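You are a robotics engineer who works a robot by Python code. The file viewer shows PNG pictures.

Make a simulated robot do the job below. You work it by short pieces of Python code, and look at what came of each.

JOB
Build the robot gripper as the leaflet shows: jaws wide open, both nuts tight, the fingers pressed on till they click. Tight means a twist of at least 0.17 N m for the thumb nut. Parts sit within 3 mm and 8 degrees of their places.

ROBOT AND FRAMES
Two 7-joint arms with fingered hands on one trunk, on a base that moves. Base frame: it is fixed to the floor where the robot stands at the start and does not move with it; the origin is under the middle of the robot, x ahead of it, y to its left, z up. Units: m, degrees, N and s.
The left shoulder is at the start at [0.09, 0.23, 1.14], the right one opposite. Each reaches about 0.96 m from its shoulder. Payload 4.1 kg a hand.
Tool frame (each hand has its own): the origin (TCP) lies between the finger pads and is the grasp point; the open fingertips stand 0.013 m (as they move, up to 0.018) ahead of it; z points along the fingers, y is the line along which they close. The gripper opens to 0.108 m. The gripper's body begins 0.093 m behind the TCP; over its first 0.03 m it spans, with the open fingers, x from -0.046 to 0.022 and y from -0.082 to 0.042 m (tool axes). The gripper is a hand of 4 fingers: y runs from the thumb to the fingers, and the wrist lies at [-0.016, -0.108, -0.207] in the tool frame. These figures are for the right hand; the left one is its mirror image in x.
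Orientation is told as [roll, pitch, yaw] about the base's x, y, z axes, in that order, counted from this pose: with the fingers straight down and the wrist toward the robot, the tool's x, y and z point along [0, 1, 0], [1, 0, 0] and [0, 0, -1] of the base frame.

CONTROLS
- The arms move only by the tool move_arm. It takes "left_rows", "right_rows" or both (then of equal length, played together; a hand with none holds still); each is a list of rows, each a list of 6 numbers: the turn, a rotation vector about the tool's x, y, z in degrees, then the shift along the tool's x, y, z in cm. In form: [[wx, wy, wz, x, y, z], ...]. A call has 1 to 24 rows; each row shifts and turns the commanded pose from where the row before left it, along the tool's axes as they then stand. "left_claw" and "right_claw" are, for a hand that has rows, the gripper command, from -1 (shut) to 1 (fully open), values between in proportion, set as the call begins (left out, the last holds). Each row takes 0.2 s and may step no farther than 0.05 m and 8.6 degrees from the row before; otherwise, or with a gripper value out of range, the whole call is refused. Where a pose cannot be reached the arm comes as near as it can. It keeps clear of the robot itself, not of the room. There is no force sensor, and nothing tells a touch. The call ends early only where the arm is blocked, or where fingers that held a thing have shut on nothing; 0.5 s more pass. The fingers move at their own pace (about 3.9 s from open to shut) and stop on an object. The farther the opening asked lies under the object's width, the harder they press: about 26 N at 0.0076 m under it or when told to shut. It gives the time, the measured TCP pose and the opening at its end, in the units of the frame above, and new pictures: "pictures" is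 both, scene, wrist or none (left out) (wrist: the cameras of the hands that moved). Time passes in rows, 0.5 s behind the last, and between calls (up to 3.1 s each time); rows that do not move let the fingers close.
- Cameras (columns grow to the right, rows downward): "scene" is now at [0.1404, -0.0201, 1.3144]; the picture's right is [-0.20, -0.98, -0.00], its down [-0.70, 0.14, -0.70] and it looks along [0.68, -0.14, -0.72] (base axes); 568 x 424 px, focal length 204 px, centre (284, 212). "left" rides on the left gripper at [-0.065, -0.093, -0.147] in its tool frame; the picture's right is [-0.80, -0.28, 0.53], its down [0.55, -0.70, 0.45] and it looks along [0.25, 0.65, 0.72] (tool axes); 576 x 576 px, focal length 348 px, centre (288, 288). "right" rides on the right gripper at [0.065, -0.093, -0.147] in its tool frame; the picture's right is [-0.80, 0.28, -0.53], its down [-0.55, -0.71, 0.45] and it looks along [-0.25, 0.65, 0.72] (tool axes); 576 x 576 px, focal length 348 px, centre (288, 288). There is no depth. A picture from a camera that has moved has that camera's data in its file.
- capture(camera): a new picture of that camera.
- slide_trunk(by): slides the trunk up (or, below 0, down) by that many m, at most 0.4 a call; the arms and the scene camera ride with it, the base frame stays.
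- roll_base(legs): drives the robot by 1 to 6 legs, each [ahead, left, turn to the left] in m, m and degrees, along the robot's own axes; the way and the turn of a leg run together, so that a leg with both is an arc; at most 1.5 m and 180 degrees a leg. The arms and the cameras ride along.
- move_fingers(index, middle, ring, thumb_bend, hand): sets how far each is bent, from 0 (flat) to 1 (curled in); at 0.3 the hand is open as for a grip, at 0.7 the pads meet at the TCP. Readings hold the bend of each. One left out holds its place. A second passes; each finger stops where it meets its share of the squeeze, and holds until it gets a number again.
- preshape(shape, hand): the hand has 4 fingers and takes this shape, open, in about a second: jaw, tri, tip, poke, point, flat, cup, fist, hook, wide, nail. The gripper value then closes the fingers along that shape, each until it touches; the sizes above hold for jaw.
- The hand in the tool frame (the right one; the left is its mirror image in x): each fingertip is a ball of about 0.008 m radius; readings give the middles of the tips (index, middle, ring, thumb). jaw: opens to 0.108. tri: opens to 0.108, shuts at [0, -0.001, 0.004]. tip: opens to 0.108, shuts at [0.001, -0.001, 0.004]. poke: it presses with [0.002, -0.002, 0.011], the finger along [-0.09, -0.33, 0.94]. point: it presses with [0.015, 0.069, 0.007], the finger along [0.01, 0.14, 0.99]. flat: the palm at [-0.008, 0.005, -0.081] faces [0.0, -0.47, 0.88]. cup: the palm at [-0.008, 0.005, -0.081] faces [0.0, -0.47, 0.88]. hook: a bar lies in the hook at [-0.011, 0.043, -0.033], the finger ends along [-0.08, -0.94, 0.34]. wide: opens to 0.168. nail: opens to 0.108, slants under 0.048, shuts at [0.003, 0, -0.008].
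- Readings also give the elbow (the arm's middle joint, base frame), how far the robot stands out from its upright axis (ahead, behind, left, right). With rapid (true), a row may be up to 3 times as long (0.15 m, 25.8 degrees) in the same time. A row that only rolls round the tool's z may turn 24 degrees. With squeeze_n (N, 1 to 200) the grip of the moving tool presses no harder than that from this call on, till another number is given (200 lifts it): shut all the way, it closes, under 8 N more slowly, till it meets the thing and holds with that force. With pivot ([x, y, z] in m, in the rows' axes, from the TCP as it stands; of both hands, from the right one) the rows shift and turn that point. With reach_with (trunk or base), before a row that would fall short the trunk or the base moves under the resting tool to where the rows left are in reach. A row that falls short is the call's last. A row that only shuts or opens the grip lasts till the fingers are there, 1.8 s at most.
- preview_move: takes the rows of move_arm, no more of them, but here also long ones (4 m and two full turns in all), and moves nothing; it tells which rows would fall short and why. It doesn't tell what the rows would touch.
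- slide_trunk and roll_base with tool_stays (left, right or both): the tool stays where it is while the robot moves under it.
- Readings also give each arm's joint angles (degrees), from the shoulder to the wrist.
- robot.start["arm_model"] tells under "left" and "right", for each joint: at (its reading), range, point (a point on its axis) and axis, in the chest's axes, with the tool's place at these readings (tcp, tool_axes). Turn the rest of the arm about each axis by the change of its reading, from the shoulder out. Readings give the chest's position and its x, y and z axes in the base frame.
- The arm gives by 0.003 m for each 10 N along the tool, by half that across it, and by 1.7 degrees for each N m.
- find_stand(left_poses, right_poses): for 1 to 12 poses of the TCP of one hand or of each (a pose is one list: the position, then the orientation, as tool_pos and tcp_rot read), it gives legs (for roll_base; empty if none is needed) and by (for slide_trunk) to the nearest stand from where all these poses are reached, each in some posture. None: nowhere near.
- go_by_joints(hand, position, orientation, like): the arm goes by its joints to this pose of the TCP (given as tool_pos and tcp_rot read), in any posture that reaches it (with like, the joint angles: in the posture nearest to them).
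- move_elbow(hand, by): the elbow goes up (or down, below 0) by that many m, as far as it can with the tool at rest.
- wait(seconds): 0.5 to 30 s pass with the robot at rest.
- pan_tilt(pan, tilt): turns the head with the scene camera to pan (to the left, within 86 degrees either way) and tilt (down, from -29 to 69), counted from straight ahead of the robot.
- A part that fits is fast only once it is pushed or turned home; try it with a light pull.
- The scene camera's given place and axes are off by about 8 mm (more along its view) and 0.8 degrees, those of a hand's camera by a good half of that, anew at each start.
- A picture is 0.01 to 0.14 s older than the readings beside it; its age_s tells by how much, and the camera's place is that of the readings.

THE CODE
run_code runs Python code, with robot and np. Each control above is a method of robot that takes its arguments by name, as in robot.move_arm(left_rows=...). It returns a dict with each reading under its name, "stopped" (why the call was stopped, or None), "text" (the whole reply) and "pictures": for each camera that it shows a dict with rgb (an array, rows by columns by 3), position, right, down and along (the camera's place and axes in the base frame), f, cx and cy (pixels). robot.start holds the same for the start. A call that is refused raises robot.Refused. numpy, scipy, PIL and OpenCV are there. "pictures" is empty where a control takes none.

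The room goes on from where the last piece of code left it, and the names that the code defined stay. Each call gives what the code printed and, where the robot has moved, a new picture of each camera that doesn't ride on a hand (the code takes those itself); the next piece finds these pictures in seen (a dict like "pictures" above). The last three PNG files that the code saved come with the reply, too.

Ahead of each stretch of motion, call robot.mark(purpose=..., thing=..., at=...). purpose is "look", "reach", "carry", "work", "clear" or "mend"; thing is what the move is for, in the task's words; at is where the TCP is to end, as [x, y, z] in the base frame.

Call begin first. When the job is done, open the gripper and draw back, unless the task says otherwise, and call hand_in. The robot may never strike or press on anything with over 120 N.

Request:
begin()

```text
The code runs in /workdir/runs/start0.
time_s: 0.0
left_tool_pos: [0.5608, -0.0448, 1.1587]
left_tcp_rot: [0.1, 0.1, 0.0]
left_finger_gap: 0.1076
left_shape: jaw
left_bend: [0.3, 0.3, 0.3, 0.3]
left_fingertips: [[-0.0096, 0.0614, 0.0046], [0.0094, 0.0617, 0.0045], [0.0277, 0.0621, 0.0007], [0.0075, -0.0611, 0.0023]]
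left_joint angles: [115.0, 40.8, -70.5, 91.5, -96.3, 91.7, -104.2]
left_elbow: [0.4152, 0.304, 1.3346]
right_tool_pos: [0.4073, -0.5134, 1.185]
right_tcp_rot: [0.0, 0.0, 0.0]
right_finger_gap: 0.1082
right_shape: jaw
right_bend: [0.3, 0.3, 0.3, 0.3]
right_fingertips: [[0.0086, 0.0605, 0.004], [-0.0104, 0.0617, 0.0045], [-0.0274, 0.0622, -0.0001], [-0.0068, -0.0606, 0.0023]]
right_joint angles: [-5.7, 91.6, 56.8, 121.9, 99.5, -100.9, 32.8]
right_elbow: [0.0778, -0.622, 1.1442]
trunk travel left (down, up): [-0.617, 0.323]
robot x, y, heading: [-0.0012, 0.0002, -0.1]
stands out: [0.643, 0.289, 0.364, 0.695]
chest position: [0.0035, -0.0016, 1.1095]
chest axes: [[1.0, 0.0, -0.0031], [0.0, 1.0, 0.002], [0.0031, -0.002, 1.0]]
head pan, tilt: [-11.4, 45.6]
at 0 s; pictures: scene
```

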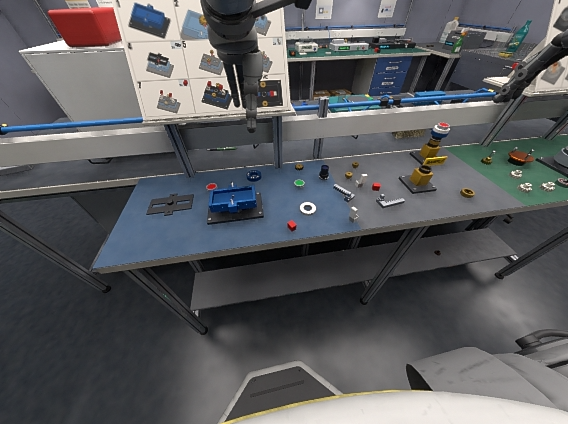

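```python
import numpy as np, cv2
from PIL import Image
print(robot.start.keys())
print(robot.start['arm_model'])
def save(p,name,s=1,crop=None):
    im=Image.fromarray(p['rgb'] if isinstance(p,dict) else p)
    if crop: im=im.crop(crop)
    im=im.resize((int(im.width*s),int(im.height*s)),Image.LANCZOS); im.save(name+'.png')
P={}
for c in ['scene','left','right']:
    r=robot.capture(camera=c)
    p=r['pictures'][c]; P[c]=p
    print({k:v for k,v in p.items() if k!='rgb'})
    save(p,c,2.5 if c=='scene' else 1.5)
print(r['text'])
```

```text
dict_keys(['stopped', 'text', 'time_s', 'left_tool_pos', 'left_tcp_rot', 'left_finger_gap', 'left_shape', 'left_bend', 'left_fingertips', 'left_joint angles', 'left_elbow', 'right_tool_pos', 'right_tcp_rot', 'right_finger_gap', 'right_shape', 'right_bend', 'right_fingertips', 'right_joint angles', 'right_elbow', 'trunk travel left (down, up)', 'robot x, y, heading', 'stands out', 'chest position', 'chest axes', 'head pan, tilt', 'pictures', 'arm_model'])
{'left': {'at': [115.03, 40.83, -70.49, 91.55, -96.33, 91.74, -104.24], 'range': [[-66.0, 170.0], [-23.0, 147.0], [-147.0, 147.0], [2.0, 144.0], [-164.0, 164.0], [-115.0, 115.0], [-172.0, 172.0]], 'point': [[0.0666, 0.1679, 0.0002], [0.0862, 0.2324, 0.0297], [0.1814, 0.2634, 0.086], [0.4098, 0.3053, 0.2236], [0.4549, 0.2107, 0.2578], [0.4446, -0.0228, 0.2591], [0.4779, -0.0229, 0.2153]], 'axis': [[0.0009, -0.9559, -0.2936], [-0.4258, -0.266, 0.8648], [-0.8285, -0.2696, -0.4908], [0.5228, -0.0584, -0.8505], [-0.1781, 0.9682, -0.176], [0.7709, 0.2484, 0.5865], [-0.6059, 0.0019, 0.7956]], 'slides': [False, False, False, False, False, False, False], 'tcp': [0.5539, -0.0395, 0.0527], 'tool_axes': [[-0.001, 1.0, -0.0031], [1.0, 0.001, 0.0051], [0.0051, -0.0031, -1.0]]}, 'right': {'at': [-5.7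, 91.57, 56.8, 121.89, 99.49, -100.86, 32.8], 'range': [[-66.0, 170.0], [-23.0, 147.0], [-147.0, 147.0], [2.0, 144.0], [-164.0, 164.0], [-115.0, 115.0], [-172.0, 172.0]], 'point': [[0.0666, -0.1634, 0.0008], [0.0644, -0.237, 0.0011], [0.0614, -0.3517, 0.0046], [0.0738, -0.6193, 0.0375], [0.1408, -0.5895, 0.1198], [0.2907, -0.5243, 0.2869], [0.324, -0.5245, 0.2432]], 'axis': [[-0.0009, -0.9547, 0.2975], [-0.9953, 0.0295, 0.0918], [-0.0268, -0.9992, 0.0306], [-0.7822, 0.0401, 0.6217], [0.5426, 0.5341, 0.6483], [0.4309, -0.8395, 0.3309], [0.6058, -0.0026, -0.7956]], 'slides': [False, False, False, False, False, False, False], 'tcp': [0.4, -0.5088, 0.0805], 'tool_axes': [[0.0001, 1.0, -0.0032], [1.0, -0.0001, 0.0051], [0.0051, -0.0032, -1.0]]}}
{'position': array([ 0.1404, -0.0201,  1.3144]), 'right': array([-0.1978, -0.9802, -0.0014]), 'down': array([-0.7025,  0.1427, -0.6972]), 'along': array([ 0.6836, -0.1369, -0.7169]), 'f': 203.5, 'cx': 284.0, 'cy': 212.0, 'age_s': 0.046}
{'position': array([ 0.4679, -0.111 ,  1.3048]), 'right': array([-0.2828, -0.7978, -0.5325]), 'down': array([-0.7067,  0.5487, -0.4467]), 'along': array([ 0.6485,  0.2499, -0.7189]), 'f': 348.1, 'cx': 288.0, 'cy': 288.0, 'age_s': 0.031}
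{'position': array([ 0.3139, -0.4482,  1.3349]), 'right': array([ 0.2819, -0.7986,  0.5318]), 'down': array([-0.7056, -0.5481, -0.449 ]), 'along': array([ 0.6501, -0.2487, -0.718 ]), 'f': 348.1, 'cx': 288.0, 'cy': 288.0, 'age_s': 0.045}
taken
at 0 s; pictures: scene.png, left.png, right.png
```

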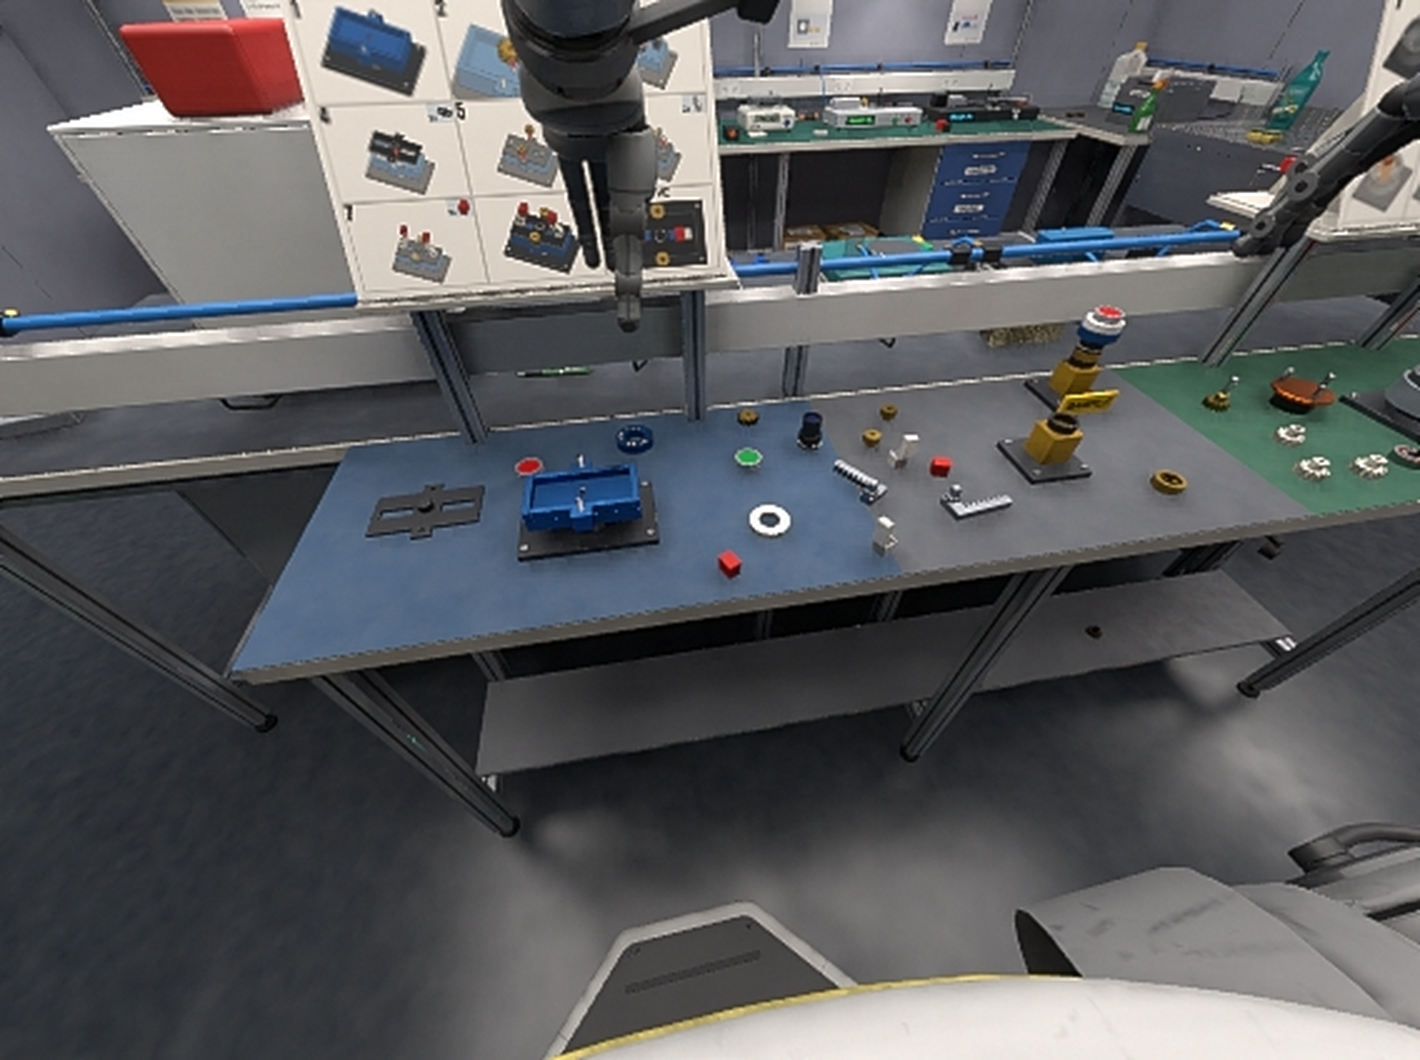

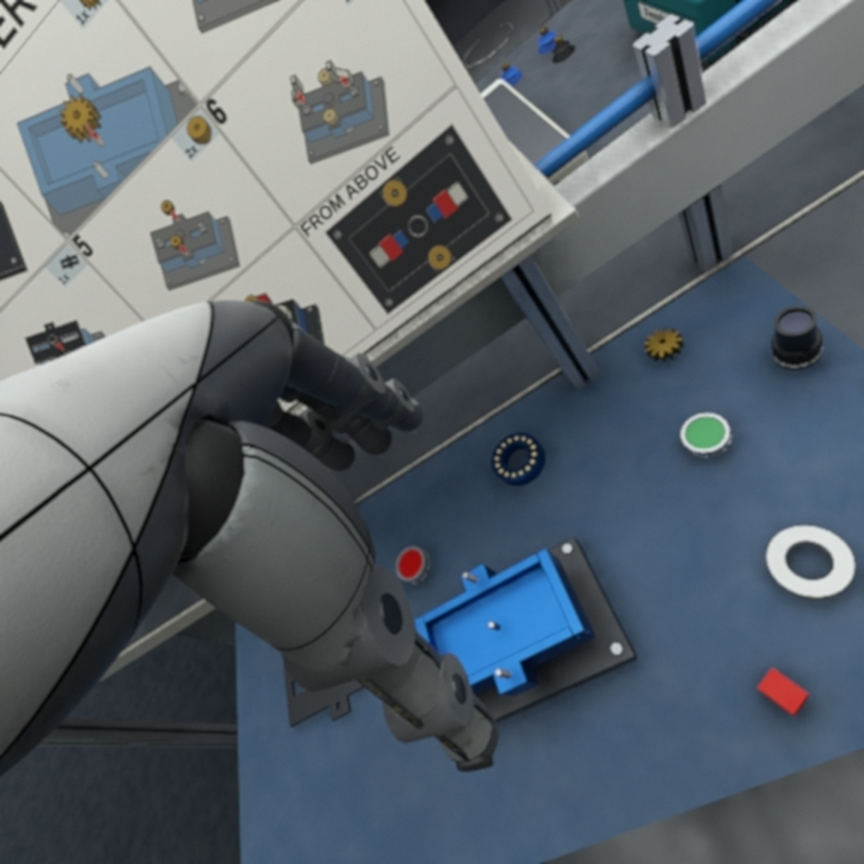

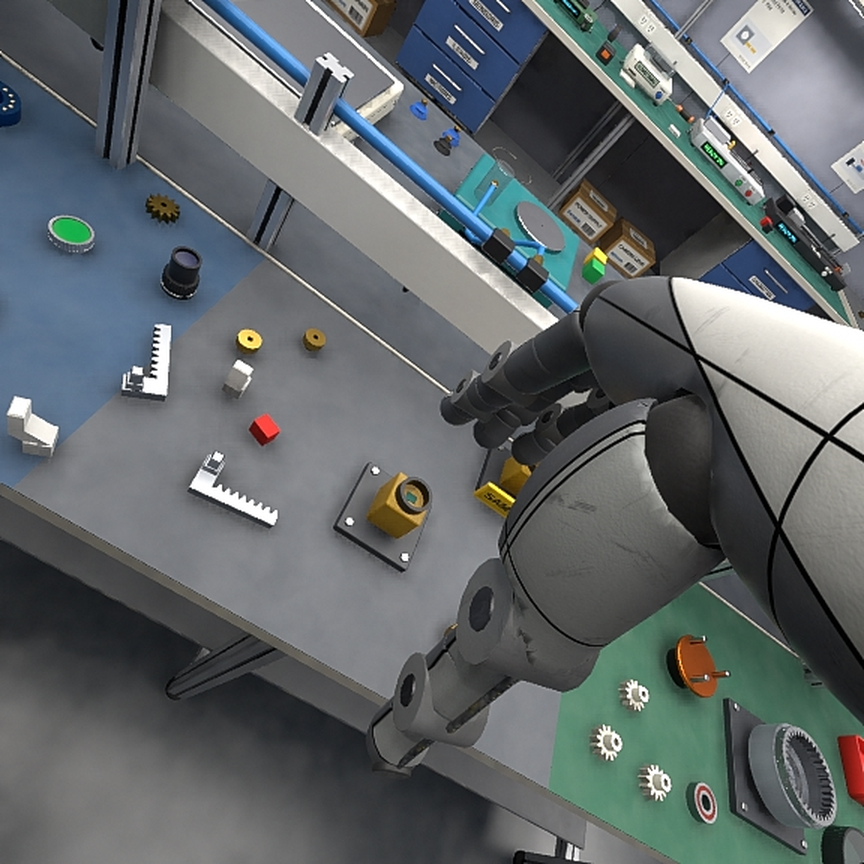

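```python
save(P['left'],'a',3.5,(0,0,400,280))
save(P['scene'],'b',7,(110,0,300,130))
save(P['right'],'c',4.5,(0,110,260,370))
```

```text
at 0 s; pictures: a.png, b.png, c.png
```

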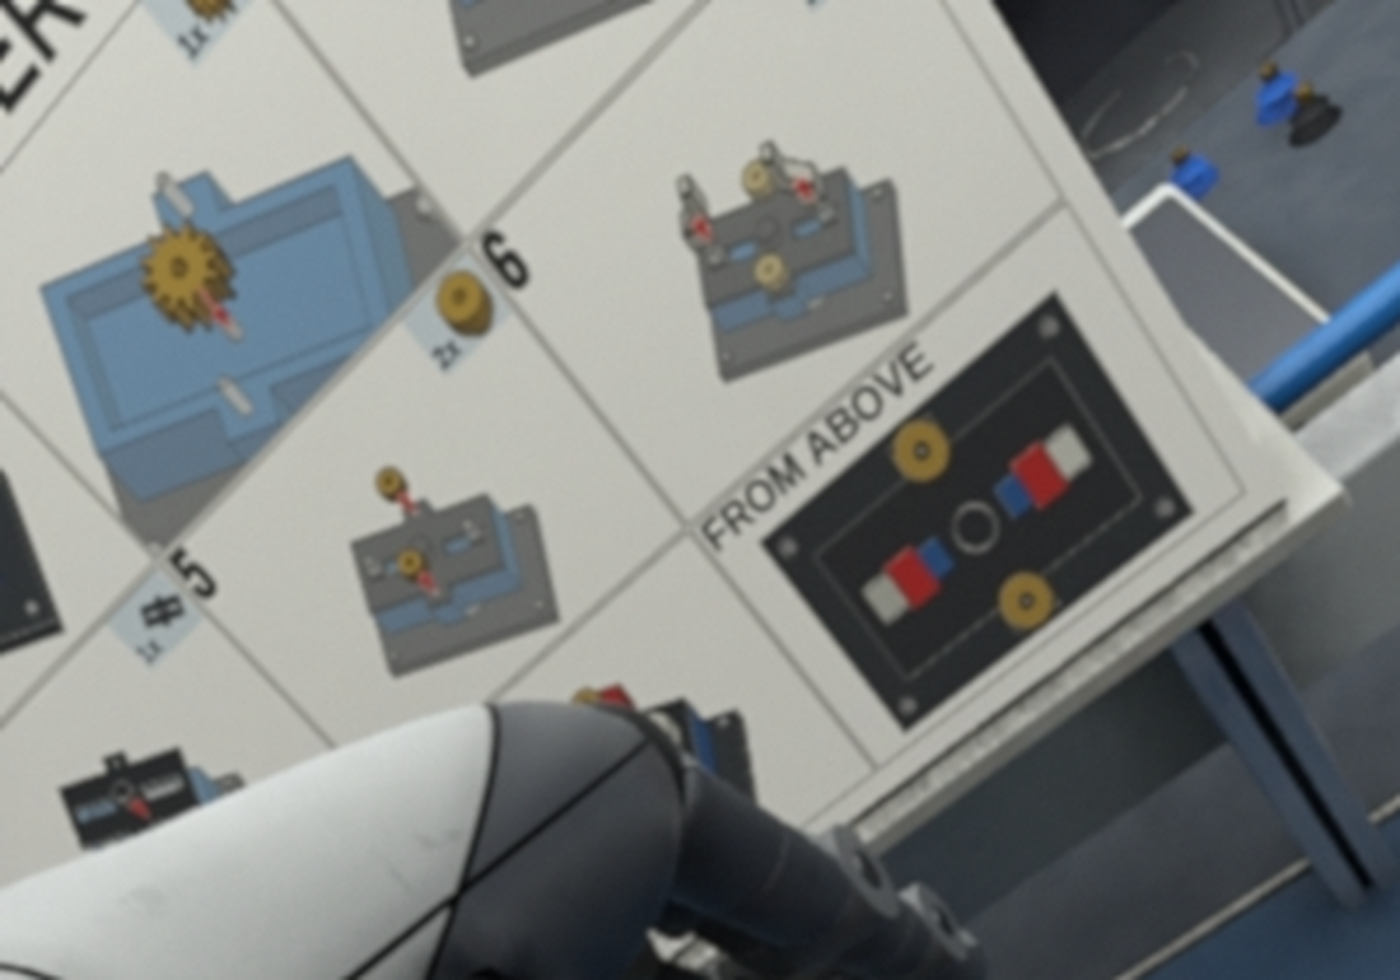

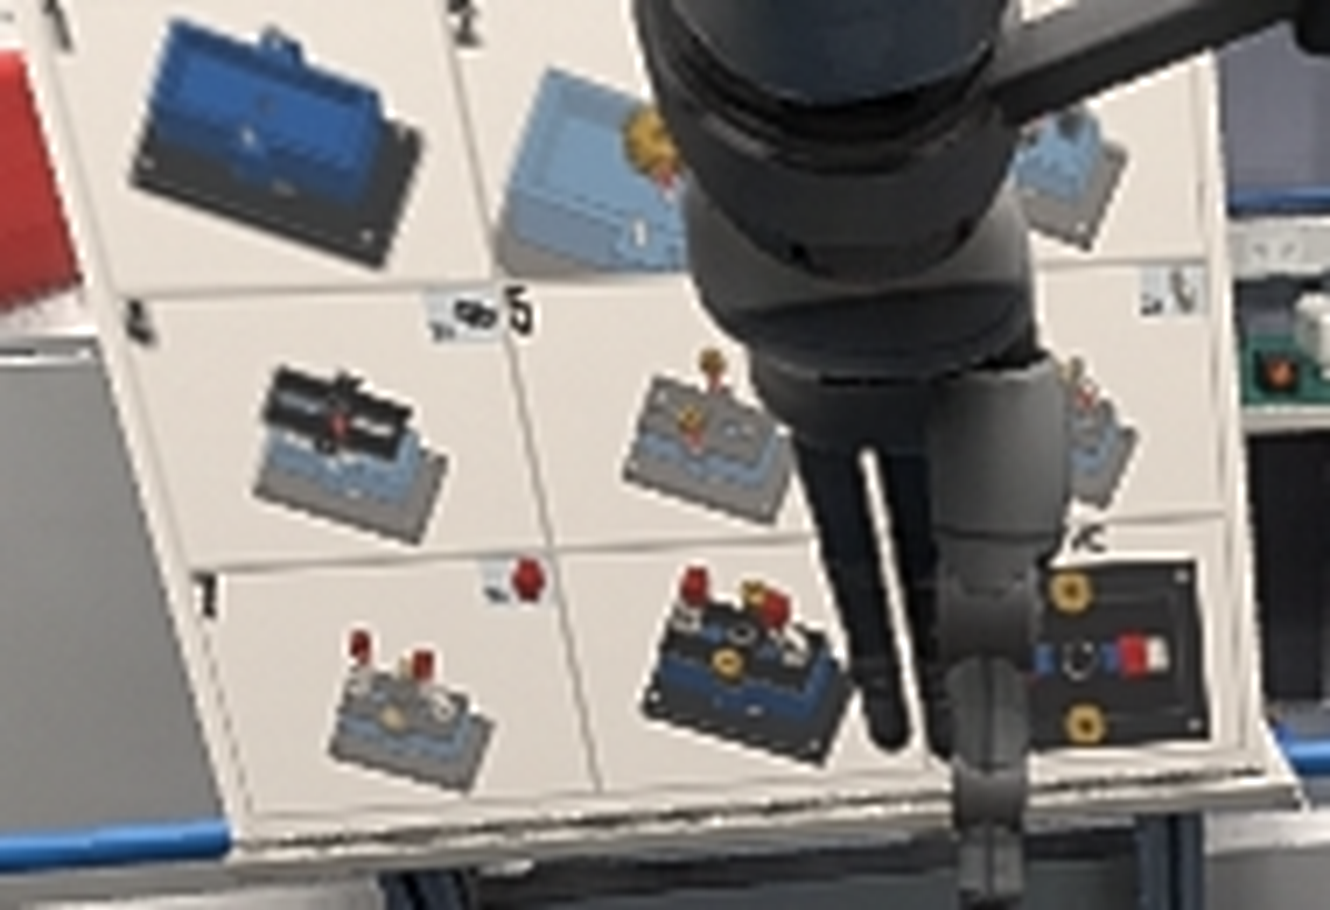

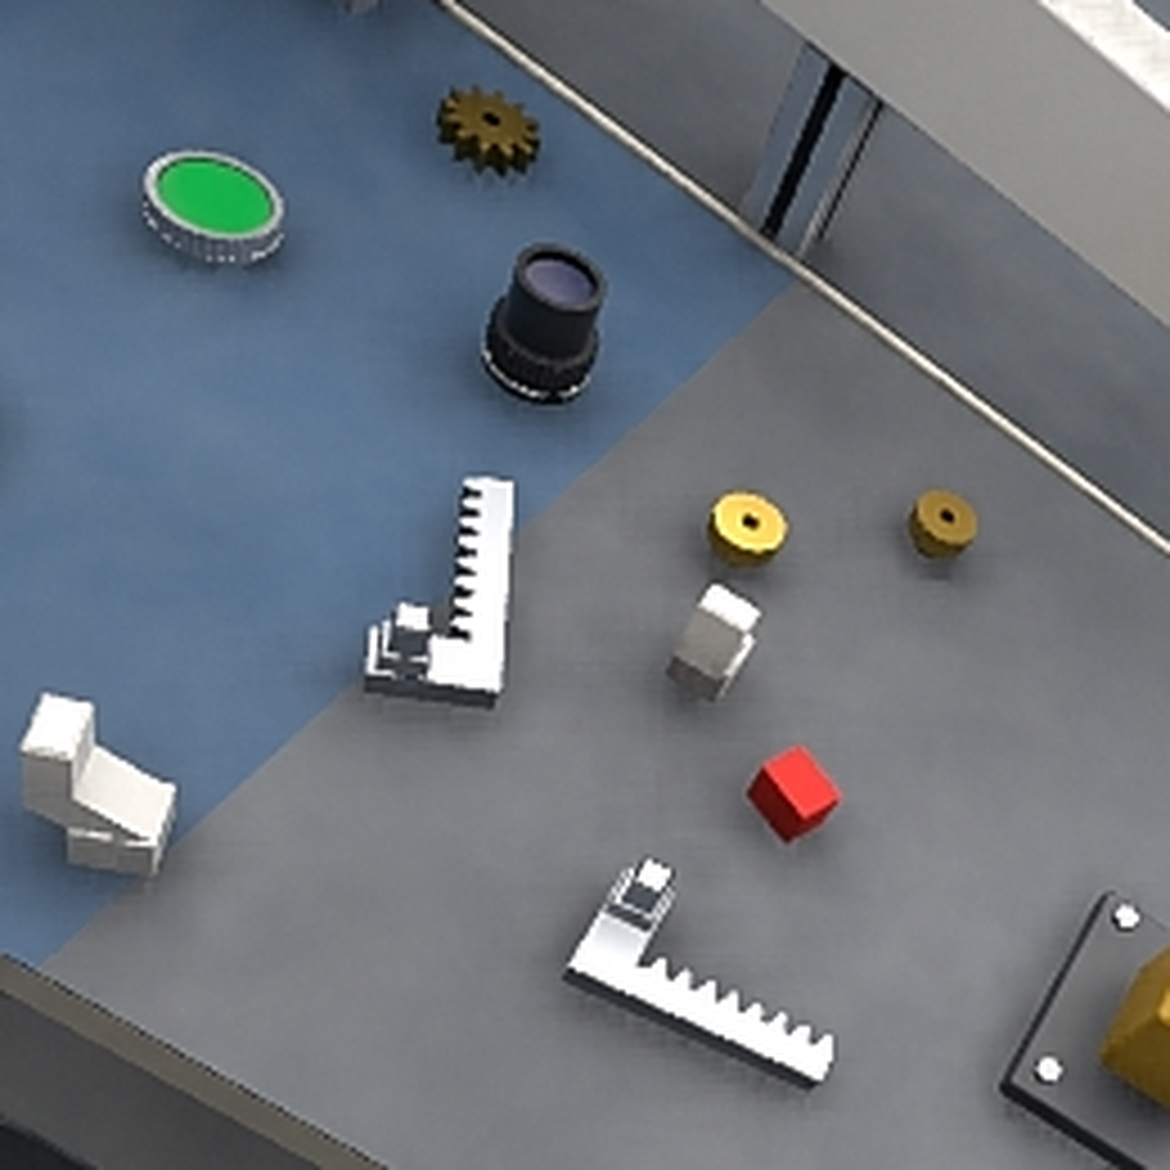

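```python
from scipy.spatial.transform import Rotation as Rot
R0=np.array([[0,1,0],[1,0,0],[0,0,-1]],float).T
def Rof(rpy): return Rot.from_euler('xyz',rpy,degrees=True).as_matrix()@R0
def rpyof(R): return Rot.from_matrix(R@R0.T).as_euler('xyz',degrees=True)
def ray(p,u,v):
    d=np.array(p['along'])+np.array(p['right'])*(u-p['cx'])/p['f']+np.array(p['down'])*(v-p['cy'])/p['f']
    return np.array(p['position']),d/np.linalg.norm(d)
def tri(obs):
    A=np.zeros((3,3));b=np.zeros(3)
    for p,u,v in obs:
        o,d=ray(p,u,v);M=np.eye(3)-np.outer(d,d);A+=M;b+=M@o
    X=np.linalg.solve(A,b)
    e=[np.linalg.norm(np.cross(X-ray(p,u,v)[0],ray(p,u,v)[1])) for p,u,v in obs]
    return X,np.round(e,4)
def onz(p,u,v,z):
    o,d=ray(p,u,v);return o+d*(z-o[2])/d[2]
def proj(p,X):
    X=np.asarray(X,float)-p['position'];z=X@p['along']
    return np.stack([p['cx']+p['f']*(X@p['right'])/z,p['cy']+p['f']*(X@p['down'])/z],-1)
np.set_printoptions(precision=4,suppress=True,linewidth=160)
L,Rr,S=P['left'],P['right'],P['scene']
print('gear',tri([(L,663/1.5,342/1.5),(Rr,491/4.5,110+120/4.5)]), tri([(L,663/1.5,342/1.5),(Rr,491/4.5,110+120/4.5),(S,748/2.5,415/2.5)]))
print('green',tri([(L,706/1.5,433/1.5),(Rr,213/4.5,110+195/4.5)]),tri([(L,706/1.5,433/1.5),(Rr,213/4.5,110+195/4.5),(S,748/2.5,456/2.5)]))
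print('lens',tri([(L,796/1.5,322/1.5),(Rr,560/4.5,110+277/4.5)]))
print('leaf nut',tri([(L,395/1.5,193/1.5),(S,110+1070/7,592/7)]),tri([(L,440/1.5,258/1.5),(S,110+1085/7,722/7)]))
print('5',tri([(L,190/3.5,575/3.5),(S,110+520/7,310/7)]))
def ortho(p,x0,x1,y0,y1,z,res=0.0005):
    xs=np.arange(x1,x0,-res);ys=np.arange(y1,y0,-res)
    Y,X=np.meshgrid(ys,xs);W=np.stack([X,Y,np.full_like(X,z)],-1)
    uv=proj(p,W).astype(np.float32)
    return cv2.remap(p['rgb'],uv[...,0]-0.5,uv[...,1]-0.5,cv2.INTER_CUBIC)
```

```text
gear (array([ 0.7941, -0.211 ,  0.8627]), array([0.001, 0.001])) (array([ 0.7909, -0.2114,  0.8696]), array([0.0032, 0.0028, 0.0042]))
green (array([ 0.6861, -0.1844,  0.8682]), array([0.0003, 0.0003])) (array([ 0.6846, -0.1847,  0.8745]), array([0.0022, 0.0033, 0.0043]))
lens (array([ 0.7133, -0.2832,  0.8998]), array([0.0012, 0.0012]))
leaf nut (array([ 0.7805, -0.0917,  1.1562]), array([0.0024, 0.0024])) (array([ 0.7552, -0.0914,  1.1172]), array([0.0021, 0.0021]))
5 (array([0.8509, 0.0972, 1.237 ]), array([0.0035, 0.0035]))
at 0 s; pictures: none, as the robot has not moved
```

```python
def grid(im,x0,x1,y0,y1,res,step=0.05,col=(255,255,0)):
    im=im.copy()
    for x in np.arange(np.ceil(x0/step)*step,x1,step):
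        r=int(round((x1-x)/res));cv2.line(im,(0,r),(12,r),col,1);cv2.putText(im,'%.3f'%x,(14,r+4),0,0.4,col,1)
        for y in np.arange(np.ceil(y0/step)*step,y1,step):
            c=int(round((y1-y)/res));cv2.drawMarker(im,(c,r),col,cv2.MARKER_CROSS,5,1)
    for y in np.arange(np.ceil(y0/step)*step,y1,step):
        c=int(round((y1-y)/res));cv2.line(im,(c,0),(c,12),col,1);cv2.putText(im,'%.3f'%y,(c-20,24),0,0.4,col,1)
    return im
def osave(p,name,x0,x1,y0,y1,z,res=0.0005,step=0.05):
    save(grid(ortho(p,x0,x1,y0,y1,z,res),x0,x1,y0,y1,res,step),name)
osave(S,'a',0.4,0.9,-0.6,0.4,0.86,0.0007)
osave(L,'b',0.4,0.9,-0.35,0.35,0.855)
osave(Rr,'c',0.4,0.9,-0.65,-0.1,0.855,0.0004)
```

```text
at 0 s; pictures: a.png, b.png, c.png
```

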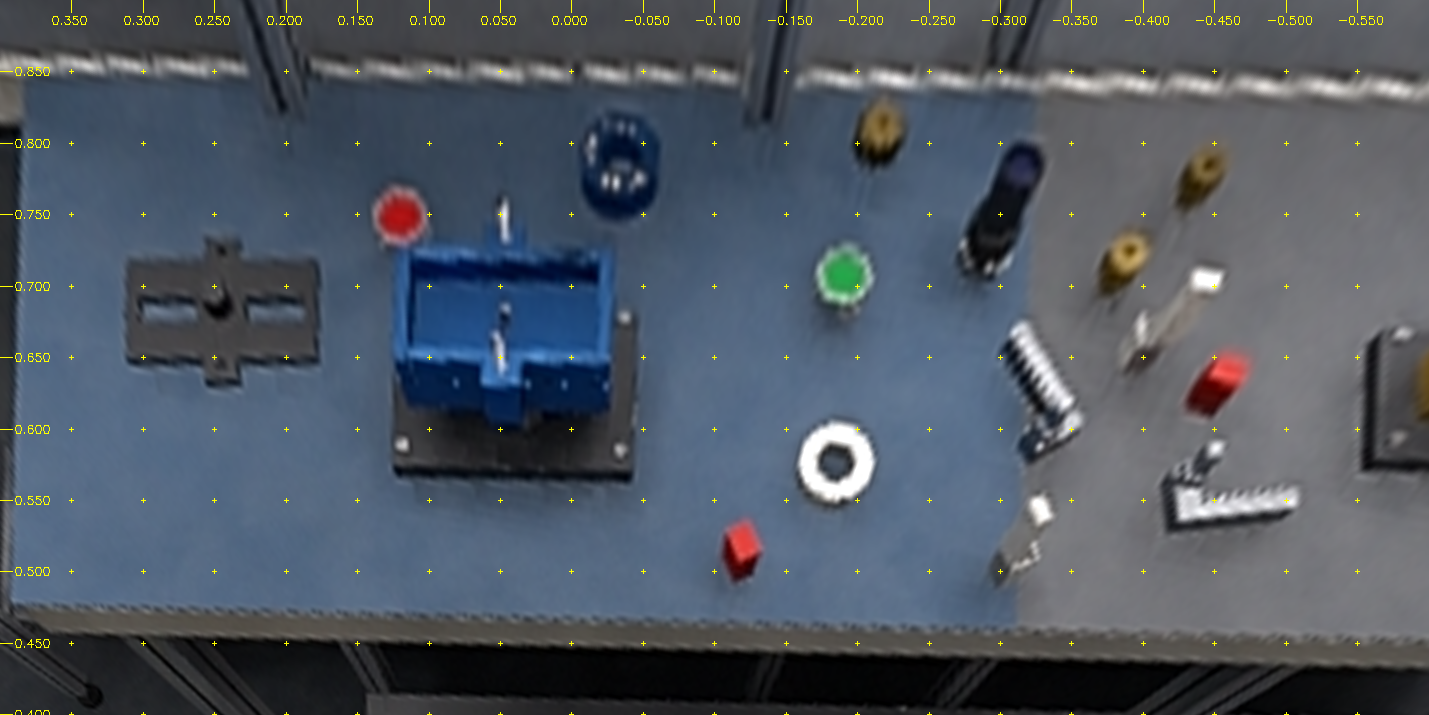

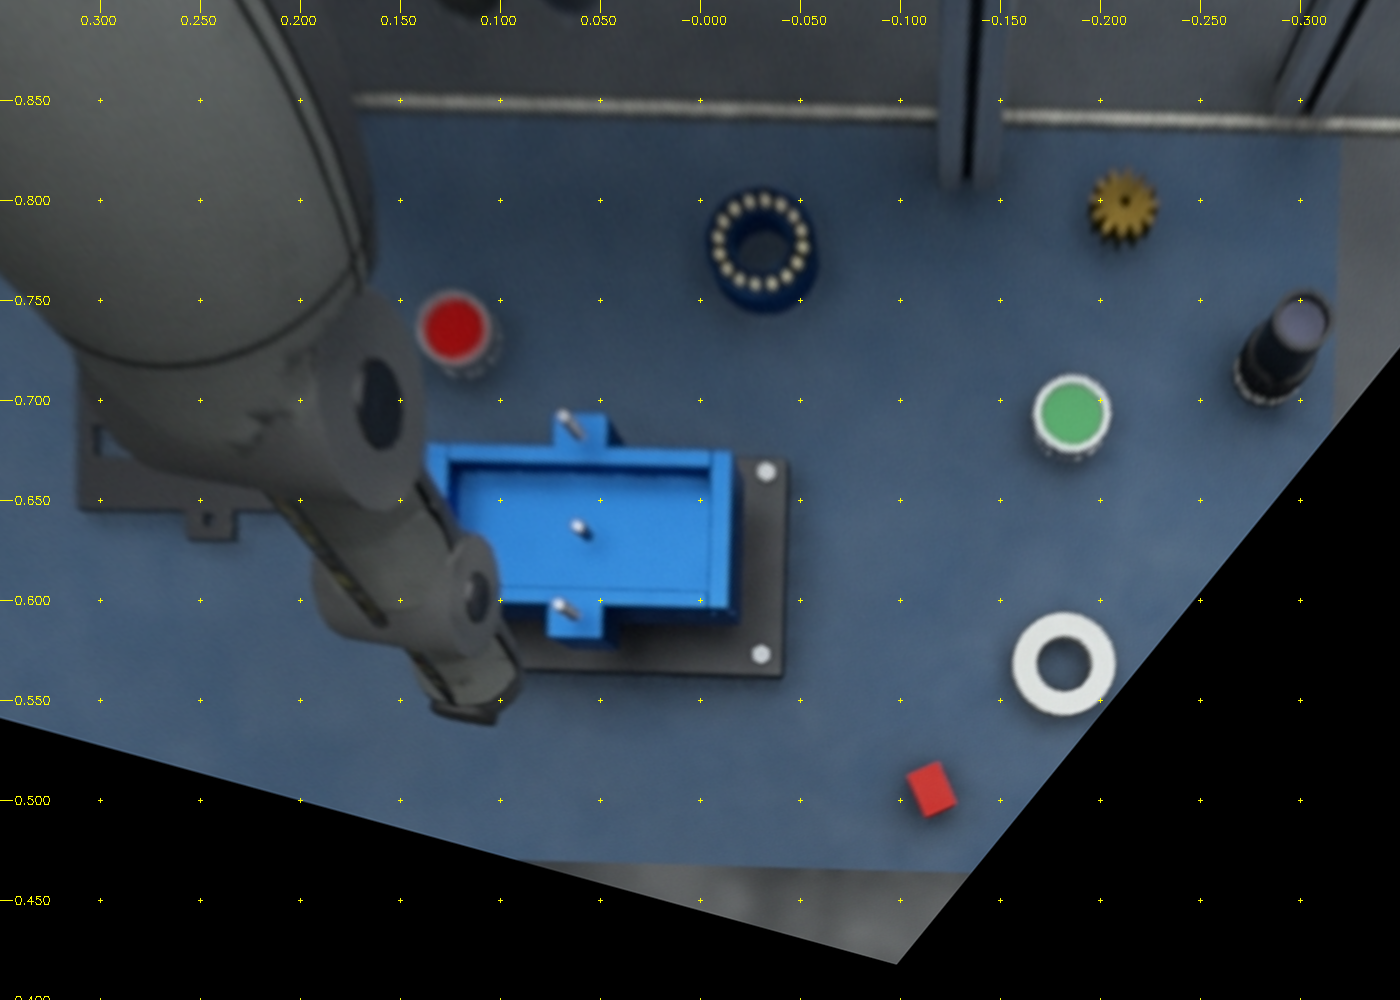

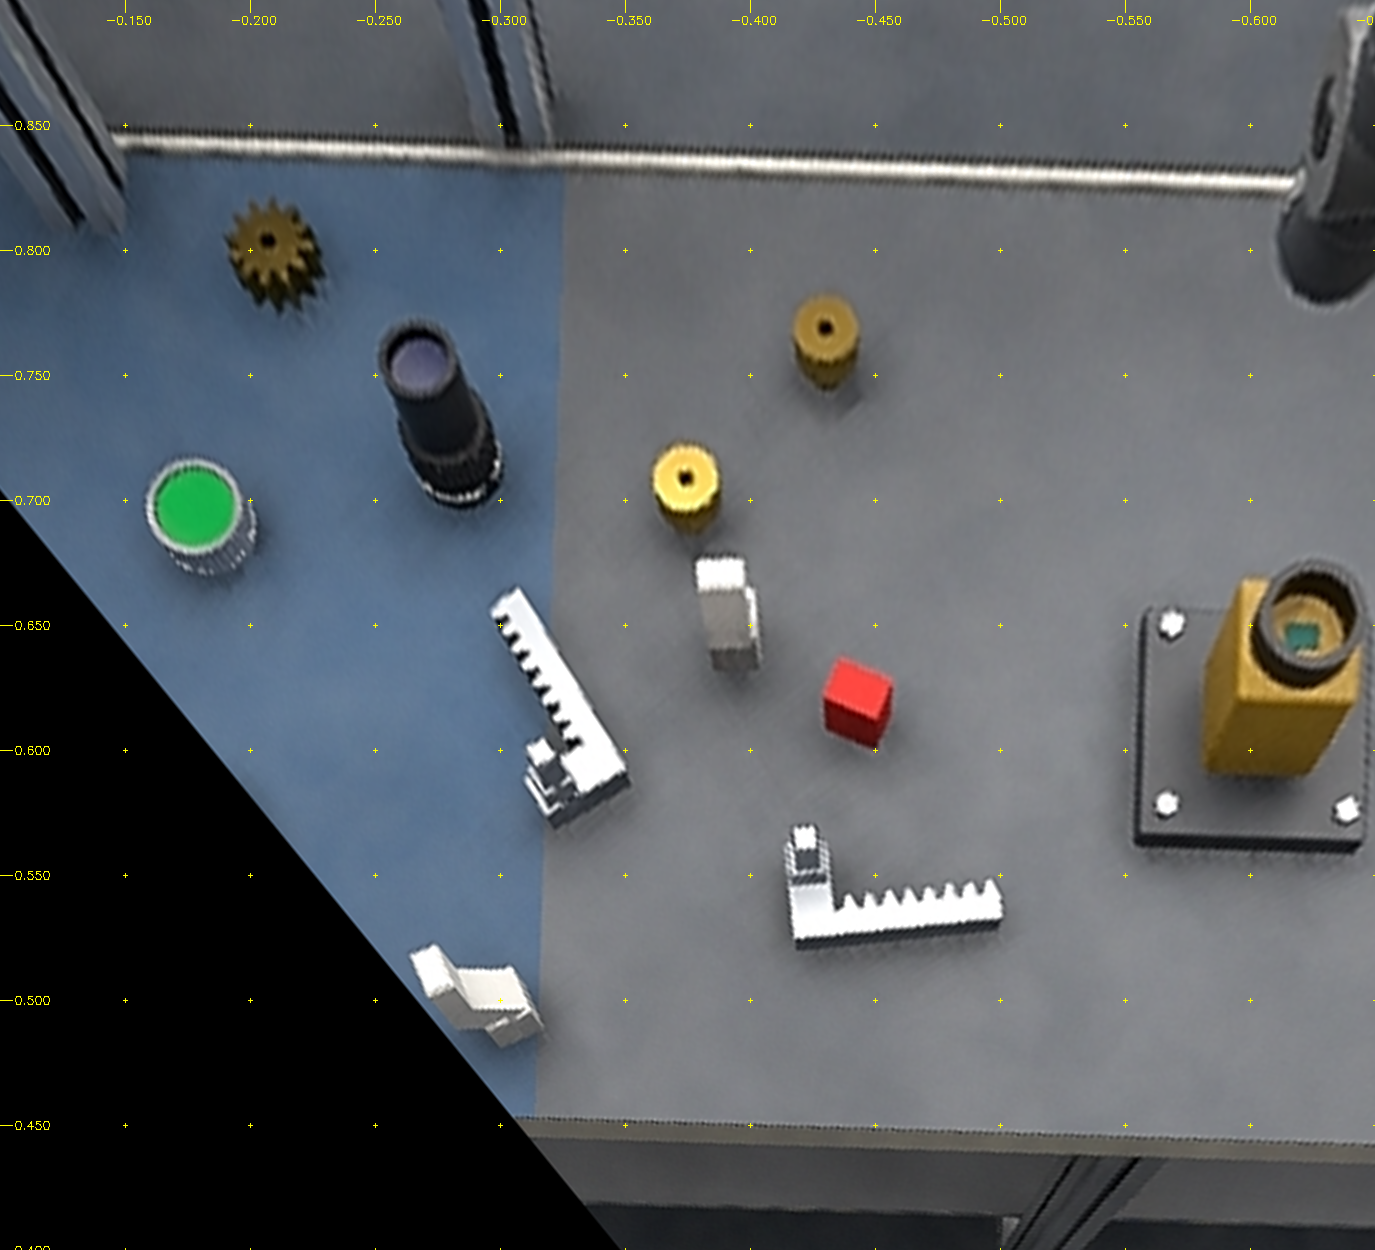

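```python
from scipy.spatial.transform import Slerp
from scipy.optimize import least_squares
st=robot.start
CMD={h:[np.array(st[h+'_tool_pos']),Rof(st[h+'_tcp_rot'])] for h in ['left','right']}
last=dict(st)
def camR(p): return np.array([p['right'],p['down'],p['along']]).T
CAM={}
for h in ['left','right']:
    p,R=CMD[h]; CAM[h]=[R.T@(P[h]['position']-p),R.T@camR(P[h])]
print(CAM)
def fakecam(h,pos,R):
    Rc=R@CAM[h][1]
    return dict(position=np.array(pos)+R@CAM[h][0],right=Rc[:,0],down=Rc[:,1],along=Rc[:,2],f=348.1,cx=288.,cy=288.)
# arm model
AM=st['arm_model']
def fk(h,q,allpts=False):
    m=AM[h];R=np.eye(3);t=np.zeros(3);pts=[]
    for i in range(7):
        a=np.array(m['axis'][i]);a/=np.linalg.norm(a);pt=np.array(m['point'][i])
        pts.append(R@pt+t)
        Ri=Rot.from_rotvec(a*np.radians(q[i]-m['at'][i])).as_matrix()
        t=R@(pt-Ri@pt)+t;R=R@Ri
    C=np.array(last['chest axes']).T;c=np.array(last['chest position'])
    pos=C@(R@np.array(m['tcp'])+t)+c;Rt=C@R@np.array(m['tool_axes']).T
    if allpts: return pos,Rt,[C@x+c for x in pts]
    return pos,Rt
print(fk('right',st['right_joint angles'],True))
# leaflet plane
lo=np.array([0.7552,-0.0914,1.1172]);lu=np.array([0.57,-0.018,0.82]);lr=np.array([-0.031,-1,0])
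ln=np.cross(lr,lu);ln/=np.linalg.norm(ln)
def onleaf(p,u,v):
    o,d=ray(p,u,v);X=o+d*((lo-o)@ln)/(d@ln);return X,(X-lo)@lr,(X-lo)@lu
print(onleaf(L,1245/3.5,495/3.5),onleaf(L,1345/3.5,495/3.5),onleaf(L,690/3.5,530/3.5),onleaf(L,470/3.5,235/3.5),onleaf(L,0,170/3.5),onleaf(S,110+245/7,820/7))
corn=[lo+a*lr+b*lu for b in [-0.05,0.11,0.28] for a in [-0.34,-0.14,0.07]]
for pos,rpy in [((0.56,-0.045,1.16),(0,0,0)),((0.60,0.10,1.22),(0,-35,0)),((0.60,0.15,1.25),(0,-40,0)),((0.58,0.2,1.25),(0,-40,-10)),((0.58,0.15,1.25),(20,-35,0)),((0.58,0.15,1.22),(-20,-30,0))]:
    c=fakecam('left',pos,Rof(rpy));print(pos,rpy,c['position']);print(np.round(proj(c,corn)).reshape(3,6))
```

```text
{'left': [array([-0.0659, -0.0932, -0.1461]), array([[-0.7987,  0.5479,  0.2486],
       [-0.2819, -0.7059,  0.6498],
       [ 0.5316,  0.4489,  0.7182]])], 'right': [array([ 0.0652, -0.0934, -0.1499]), array([[-0.7986, -0.5481, -0.2487],
       [ 0.2819, -0.7056,  0.6501],
       [-0.5318,  0.449 ,  0.718 ]])]}
(array([ 0.4036, -0.5105,  1.1878]), array([[ 0.    ,  1.    ,  0.0013],
       [ 1.    , -0.0001, -0.0021],
       [-0.0021,  0.0013, -1.    ]]), [array([ 0.0701, -0.165 ,  1.1098]), array([ 0.0679, -0.2386,  1.1099]), array([ 0.0649, -0.3533,  1.1133]), array([ 0.0774, -0.621 ,  1.1457]), array([ 0.1447, -0.5913,  1.2279]), array([ 0.2951, -0.5263,  1.3946]), array([ 0.3282, -0.5264,  1.3507])])
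(array([ 0.746 , -0.1536,  1.1068]), np.float64(0.06243695517527269), np.float64(-0.01265120382470591)) (array([ 0.7369, -0.1736,  1.0946]), np.float64(0.08272622356554883), np.float64(-0.027476076272915307)) (array([ 0.7954, -0.0314,  1.1722]), np.float64(-0.06120367110638643), np.float64(0.06693887666979442)) (array([ 0.8446, -0.0327,  1.243 ]), np.float64(-0.06149981985182838), np.float64(0.15306989477544275)) (array([0.8966, 0.0558, 1.3139]), np.float64(-0.15160529738666303), np.float64(0.23920467647105145)) (array([0.7562, 0.2303, 1.1043]), np.float64(-0.3217676507696662), np.float64(-0.01575161632812692))
(0.56, -0.045, 1.16) (0, 0, 0) [ 0.4668 -0.1109  1.3061]
[[  92.  377.  214.  292.  385.  173.]
 [  -8.  275.  111.  165.  283.    6.]
 [-135.  144.  -25.   -3.  143. -225.]]
(0.6, 0.1, 1.22) (0, -35, 0) [0.4399 0.0341 1.2862]
[[265. 458. 433. 371. 684. 241.]
 [213. 330. 348. 238. 539. 107.]
 [171. 227. 281. 134. 432.   8.]]
(0.6, 0.15, 1.25) (0, -40, 0) [0.4348 0.0841 1.302 ]
[[325. 475. 513. 386. 802. 250.]
 [268. 341. 413. 248. 619. 116.]
 [224. 238. 340. 148. 497.  26.]]
(0.58, 0.2, 1.25) (0, -40, -10) [0.4058 0.1638 1.302 ]
[[344. 459. 512. 353. 713. 225.]
 [274. 335. 409. 240. 567. 130.]
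 [221. 241. 333. 157. 461.  61.]]
(0.58, 0.15, 1.25) (20, -35, 0) [0.4379 0.0381 1.2905]
[[ 391.  411.  565.  295.  961.   30.]
 [ 312.  300.  431.  173.  664.  -76.]
 [ 249.  212.  334.   84.  482. -141.]]
(0.58, 0.15, 1.22) (-20, -30, 0) [0.4194 0.138  1.3118]
[[227. 427. 401. 363. 587. 294.]
 [189. 293. 345. 234. 511. 171.]
 [156. 177. 296. 123. 446.  65.]]
at 0 s; pictures: none, as the robot has not moved
```

```python
LOG=[];PICS=[]
def plan(h,wps,v=0.04,w=7.5,start=None,blend=0.0,ease=True,nmin=1):
    """poses along waypoints [(pos,R)...]"""
    p0,Ra=start if start is not None else CMD[h]
    ps=[np.array(p0,float)]+[np.array(a[0],float) for a in wps]
    Rs=[Ra]+[(Rof(a[1]) if np.ndim(a[1])==1 else a[1]) for a in wps]
    c=[0]
    for i in range(1,len(ps)):
        vi=wps[i-1][2] if len(wps[i-1])>2 else v
        c.append(c[-1]+max(np.linalg.norm(ps[i]-ps[i-1])/vi,np.degrees(Rot.from_matrix(Rs[i-1].T@Rs[i]).magnitude())/w,1e-6))
    c=np.array(c);n=max(nmin,int(np.ceil(c[-1]-1e-6)))
    if ease and n>=3:
        n+=1;wt=np.ones(n);wt[0]=0.55;wt[-1]=0.45
    else: wt=np.ones(n)
    s=np.minimum(np.cumsum(wt)/wt.sum()*c[-1],c[-1])
    sl=Slerp(c,Rot.from_matrix(Rs));ps=np.array(ps)
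    return [(np.array([np.interp(t,c,ps[:,k]) for k in range(3)]),sl(t).as_matrix()) for t in s]
def torows(start,poses):
    p,R=start;rows=[]
    for q,Q in poses:
        rows.append([float(x) for x in list(np.degrees(Rot.from_matrix(R.T@Q).as_rotvec()))+list(100*R.T@(q-p))]);p,R=q,Q
    return rows
def status(h,r=None):
    r=r or last
    print(h,'t',r['time_s'],'pos',r[h+'_tool_pos'],'rot',r[h+'_tcp_rot'],'err mm',np.round((np.array(r[h+'_tool_pos'])-CMD[h][0])*1000,1),'cmdrot',np.round(rpyof(CMD[h][1]),1),'gap',r[h+'_finger_gap'],'q',r[h+'_joint angles'],'stop',r['stopped'])
def upd(r):
    last.update({k:v for k,v in r.items() if k!='pictures'});LOG.append(({k:v for k,v in r.items() if k!='pictures'},{h:(CMD[h][0].copy(),CMD[h][1].copy()) for h in CMD}));return r
def run(poses,claw=None,quiet=False,**kw):
    """poses: dict hand->list"""
    n=max(len(v) for v in poses.values())
    poses={h:v+[v[-1]]*(n-len(v)) for h,v in poses.items()}
    k=int(np.ceil(n/24));m=int(np.ceil(n/k))
    for i in range(0,n,m):
        a=dict(kw)
        for h,v in poses.items():
            a[h+'_rows']=torows(CMD[h],v[i:i+m])
            if claw and h in claw and claw[h] is not None and i==0: a[h+'_claw']=float(claw[h])
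        r=robot.move_arm(**a)
        for h,v in poses.items(): CMD[h]=list(v[i:i+m][-1])
        upd(r)
        if r['stopped']:
            print('STOPPED',r['text']);break
    if not quiet:
        for h in poses: status(h)
    return r
def go(h,wps,claw=None,v=0.04,w=7.5,quiet=False,**kw):
    return run({h:plan(h,wps,v,w)},{h:claw},quiet,**kw)
def cap(c):
    p=robot.capture(camera=c)['pictures'][c];p['cam']=c;p['id']=len(PICS)
    if c in CMD:
        p['cmd']=(CMD[c][0].copy(),CMD[c][1].copy());p['meas']=(np.array(last[c+'_tool_pos']),Rof(last[c+'_tcp_rot']));p['tips']=np.array(last[c+'_fingertips'])
    PICS.append(p);return p
def prev(h,wps):
    r=robot.preview_move(**{h+'_rows':torows(CMD[h],[(np.array(a[0],float),Rof(a[1]) if np.ndim(a[1])==1 else a[1]) for a in wps])});print(r['text'])
L0=cap('left');R0p=cap('right');S0=cap('scene')
tgt=((0.645,0.125,1.215),(-15,-32,0))
c=fakecam('left',tgt[0],Rof(tgt[1]));print(np.round(proj(c,corn)).reshape(3,6),c['position'])
prev('left',[tgt])
```

```text
[[217. 485. 424. 403. 667. 306.]
 [171. 325. 347. 246. 552. 155.]
 [134. 195. 286. 121. 461.  36.]] [0.4822 0.0991 1.2997]
every row is in reach
left fingertips at the last pose, as now bent (base frame): [[0.696, 0.117, 1.247], [0.7, 0.136, 1.243], [0.7, 0.154, 1.242], [0.594, 0.133, 1.18]]
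at 0 s; pictures: scene
```

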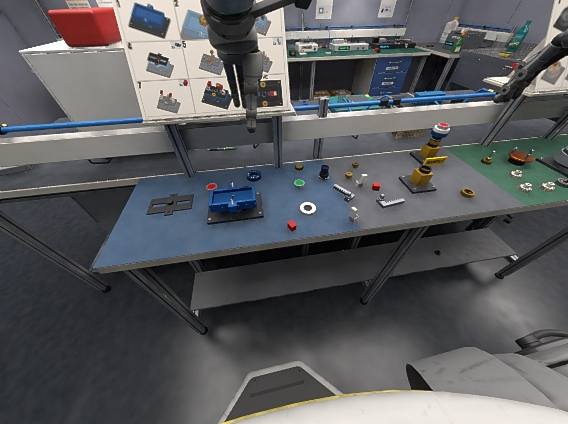

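```python
poly=np.array([[0,250],[140,198],[190,200],[260,240],[285,275],[250,310],[275,410],[335,490],[325,515],[255,495],[140,400],[0,520]],np.float32)
pc=[lo+(a+da)*lr+(b+db)*lu for a,b in [(-0.258,0.027),(-0.128,0.027),(0,0.11),(0,0.197),(-0.258,0.11)] for da in(-0.035,0.055) for db in (-0.025,0.04)]
best=[]
rng=np.random.default_rng(0)
for i in range(60000):
    pos=rng.uniform([0.55,0.05,1.12],[0.67,0.3,1.25]);rpy=rng.uniform([-35,-40,-20],[15,-10,25])
    c=fakecam('left',pos,Rof(rpy));uv=proj(c,pc)
    if uv.min()<5 or uv.max()>571: continue
    if max(cv2.pointPolygonTest(poly,(float(u),float(v)),True) for u,v in uv)>-2: continue
    best.append((np.mean((np.array(pc)-c['position'])@c['along']),pos,rpy))
best.sort(key=lambda x:x[0])
for b in best[:12]: print(b)
```

```text
(np.float64(0.3392794314907616), array([0.6647, 0.2302, 1.1383]), array([-30.0388, -21.7598,  -8.7503]))
(np.float64(0.3414991033556597), array([0.6574, 0.2434, 1.1361]), array([-33.9227, -17.9013,  -5.9799]))
(np.float64(0.3476218044363009), array([0.666 , 0.2394, 1.1219]), array([-23.7531, -32.8327,  -9.7227]))
(np.float64(0.34861029900575136), array([0.6666, 0.2557, 1.1385]), array([-28.6973, -21.6773, -11.5934]))
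(np.float64(0.35208913235489503), array([0.6699, 0.2413, 1.1249]), array([-25.8313, -33.477 ,  -9.8429]))
(np.float64(0.3524898550946355), array([0.6489, 0.243 , 1.1585]), array([-33.9794, -17.4929,  -3.2983]))
(np.float64(0.3535902671845745), array([0.6671, 0.2553, 1.1642]), array([-28.0547, -24.1997,  -8.0923]))
(np.float64(0.3550147410112837), array([0.66  , 0.2495, 1.1824]), array([ -6.9404, -32.4483, -17.3418]))
(np.float64(0.3559003617002138), array([0.6587, 0.2506, 1.1717]), array([-32.4289, -11.4113, -12.3419]))
(np.float64(0.35791511493467726), array([0.6562, 0.2558, 1.1452]), array([-29.0244, -21.3019, -10.6813]))
(np.float64(0.35885896771633463), array([0.6444, 0.2509, 1.1424]), array([-24.7969, -25.1398,  -8.6735]))
(np.float64(0.3589289375657015), array([0.6641, 0.2531, 1.1555]), array([-10.5166, -36.4609, -17.1449]))
at 0 s; pictures: none, as the robot has not moved
```

```python
tgt=((0.657,0.25,1.182),(-7,-32.5,-17.3))
robot.mark(purpose='look',thing='leaflet',at=list(tgt[0]))
r=go('left',[tgt]);print(r['text'])
L1=cap('left');save(L1,'a',2.4)
def leafimg(p,a0,a1,b0,b1,res):
    A,B=np.meshgrid(np.arange(a0,a1,res),np.arange(b1,b0,-res))
    W=lo+A[...,None]*lr+B[...,None]*lu
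    uv=proj(p,W).astype(np.float32)
    return cv2.remap(p['rgb'],uv[...,0]-0.5,uv[...,1]-0.5,cv2.INTER_CUBIC)
save(leafimg(L1,-0.36,0.10,-0.06,0.30,0.0003),'b')
```

```text
left t 3.0 pos [0.6552, 0.2515, 1.1816] rot [-6.9, -32.6, -17.2] err mm [-1.8  1.5 -0.4] cmdrot [ -7.  -32.5 -17.3] gap 0.1076 q [84.4, 89.7, -61.0, 105.2, -94.5, 36.0, -148.9] stop None
time_s: 3.0
left_tool_pos: [0.6552, 0.2515, 1.1816]
left_tcp_rot: [-6.9, -32.6, -17.2]
left_finger_gap: 0.1076
left_shape: jaw
left_bend: [0.3, 0.3, 0.3, 0.3]
left_fingertips: [[-0.0096, 0.0614, 0.0046], [0.0094, 0.0617, 0.0045], [0.0277, 0.0621, 0.0007], [0.0075, -0.0611, 0.0023]]
left_joint angles: [84.4, 89.7, -61.0, 105.2, -94.5, 36.0, -148.9]
left_elbow: [0.2337, 0.5731, 1.2378]
right_tool_pos: [0.4062, -0.5128, 1.1853]
right_tcp_rot: [0.1, 0.0, 0.0]
right_finger_gap: 0.1082
right_shape: jaw
right_bend: [0.3, 0.3, 0.3, 0.3]
right_fingertips: [[0.0086, 0.0605, 0.004], [-0.0104, 0.0617, 0.0045], [-0.0274, 0.0622, -0.0001], [-0.0068, -0.0606, 0.0023]]
right_joint angles: [-5.7, 91.5, 56.7, 121.7, 99.5, -100.8, 32.6]
right_elbow: [0.0784, -0.619, 1.1436]
left joints allow a turn about the tool's z of: [10.0, -340.0]
trunk travel left (down, up): [-0.617, 0.323]
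robot x, y, heading: [-0.0012, 0.0002, -0.1]
stands out: [0.726, 0.289, 0.65, 0.693]
chest position: [0.0036, -0.001, 1.1092]
chest axes: [[1.0, 0.0001, -0.0025], [-0.0001, 1.0, 0.0005], [0.0025, -0.0005, 1.0]]
head pan, tilt: [-11.4, 45.6]
at 3 s; pictures: scene, a.png, b.png
```

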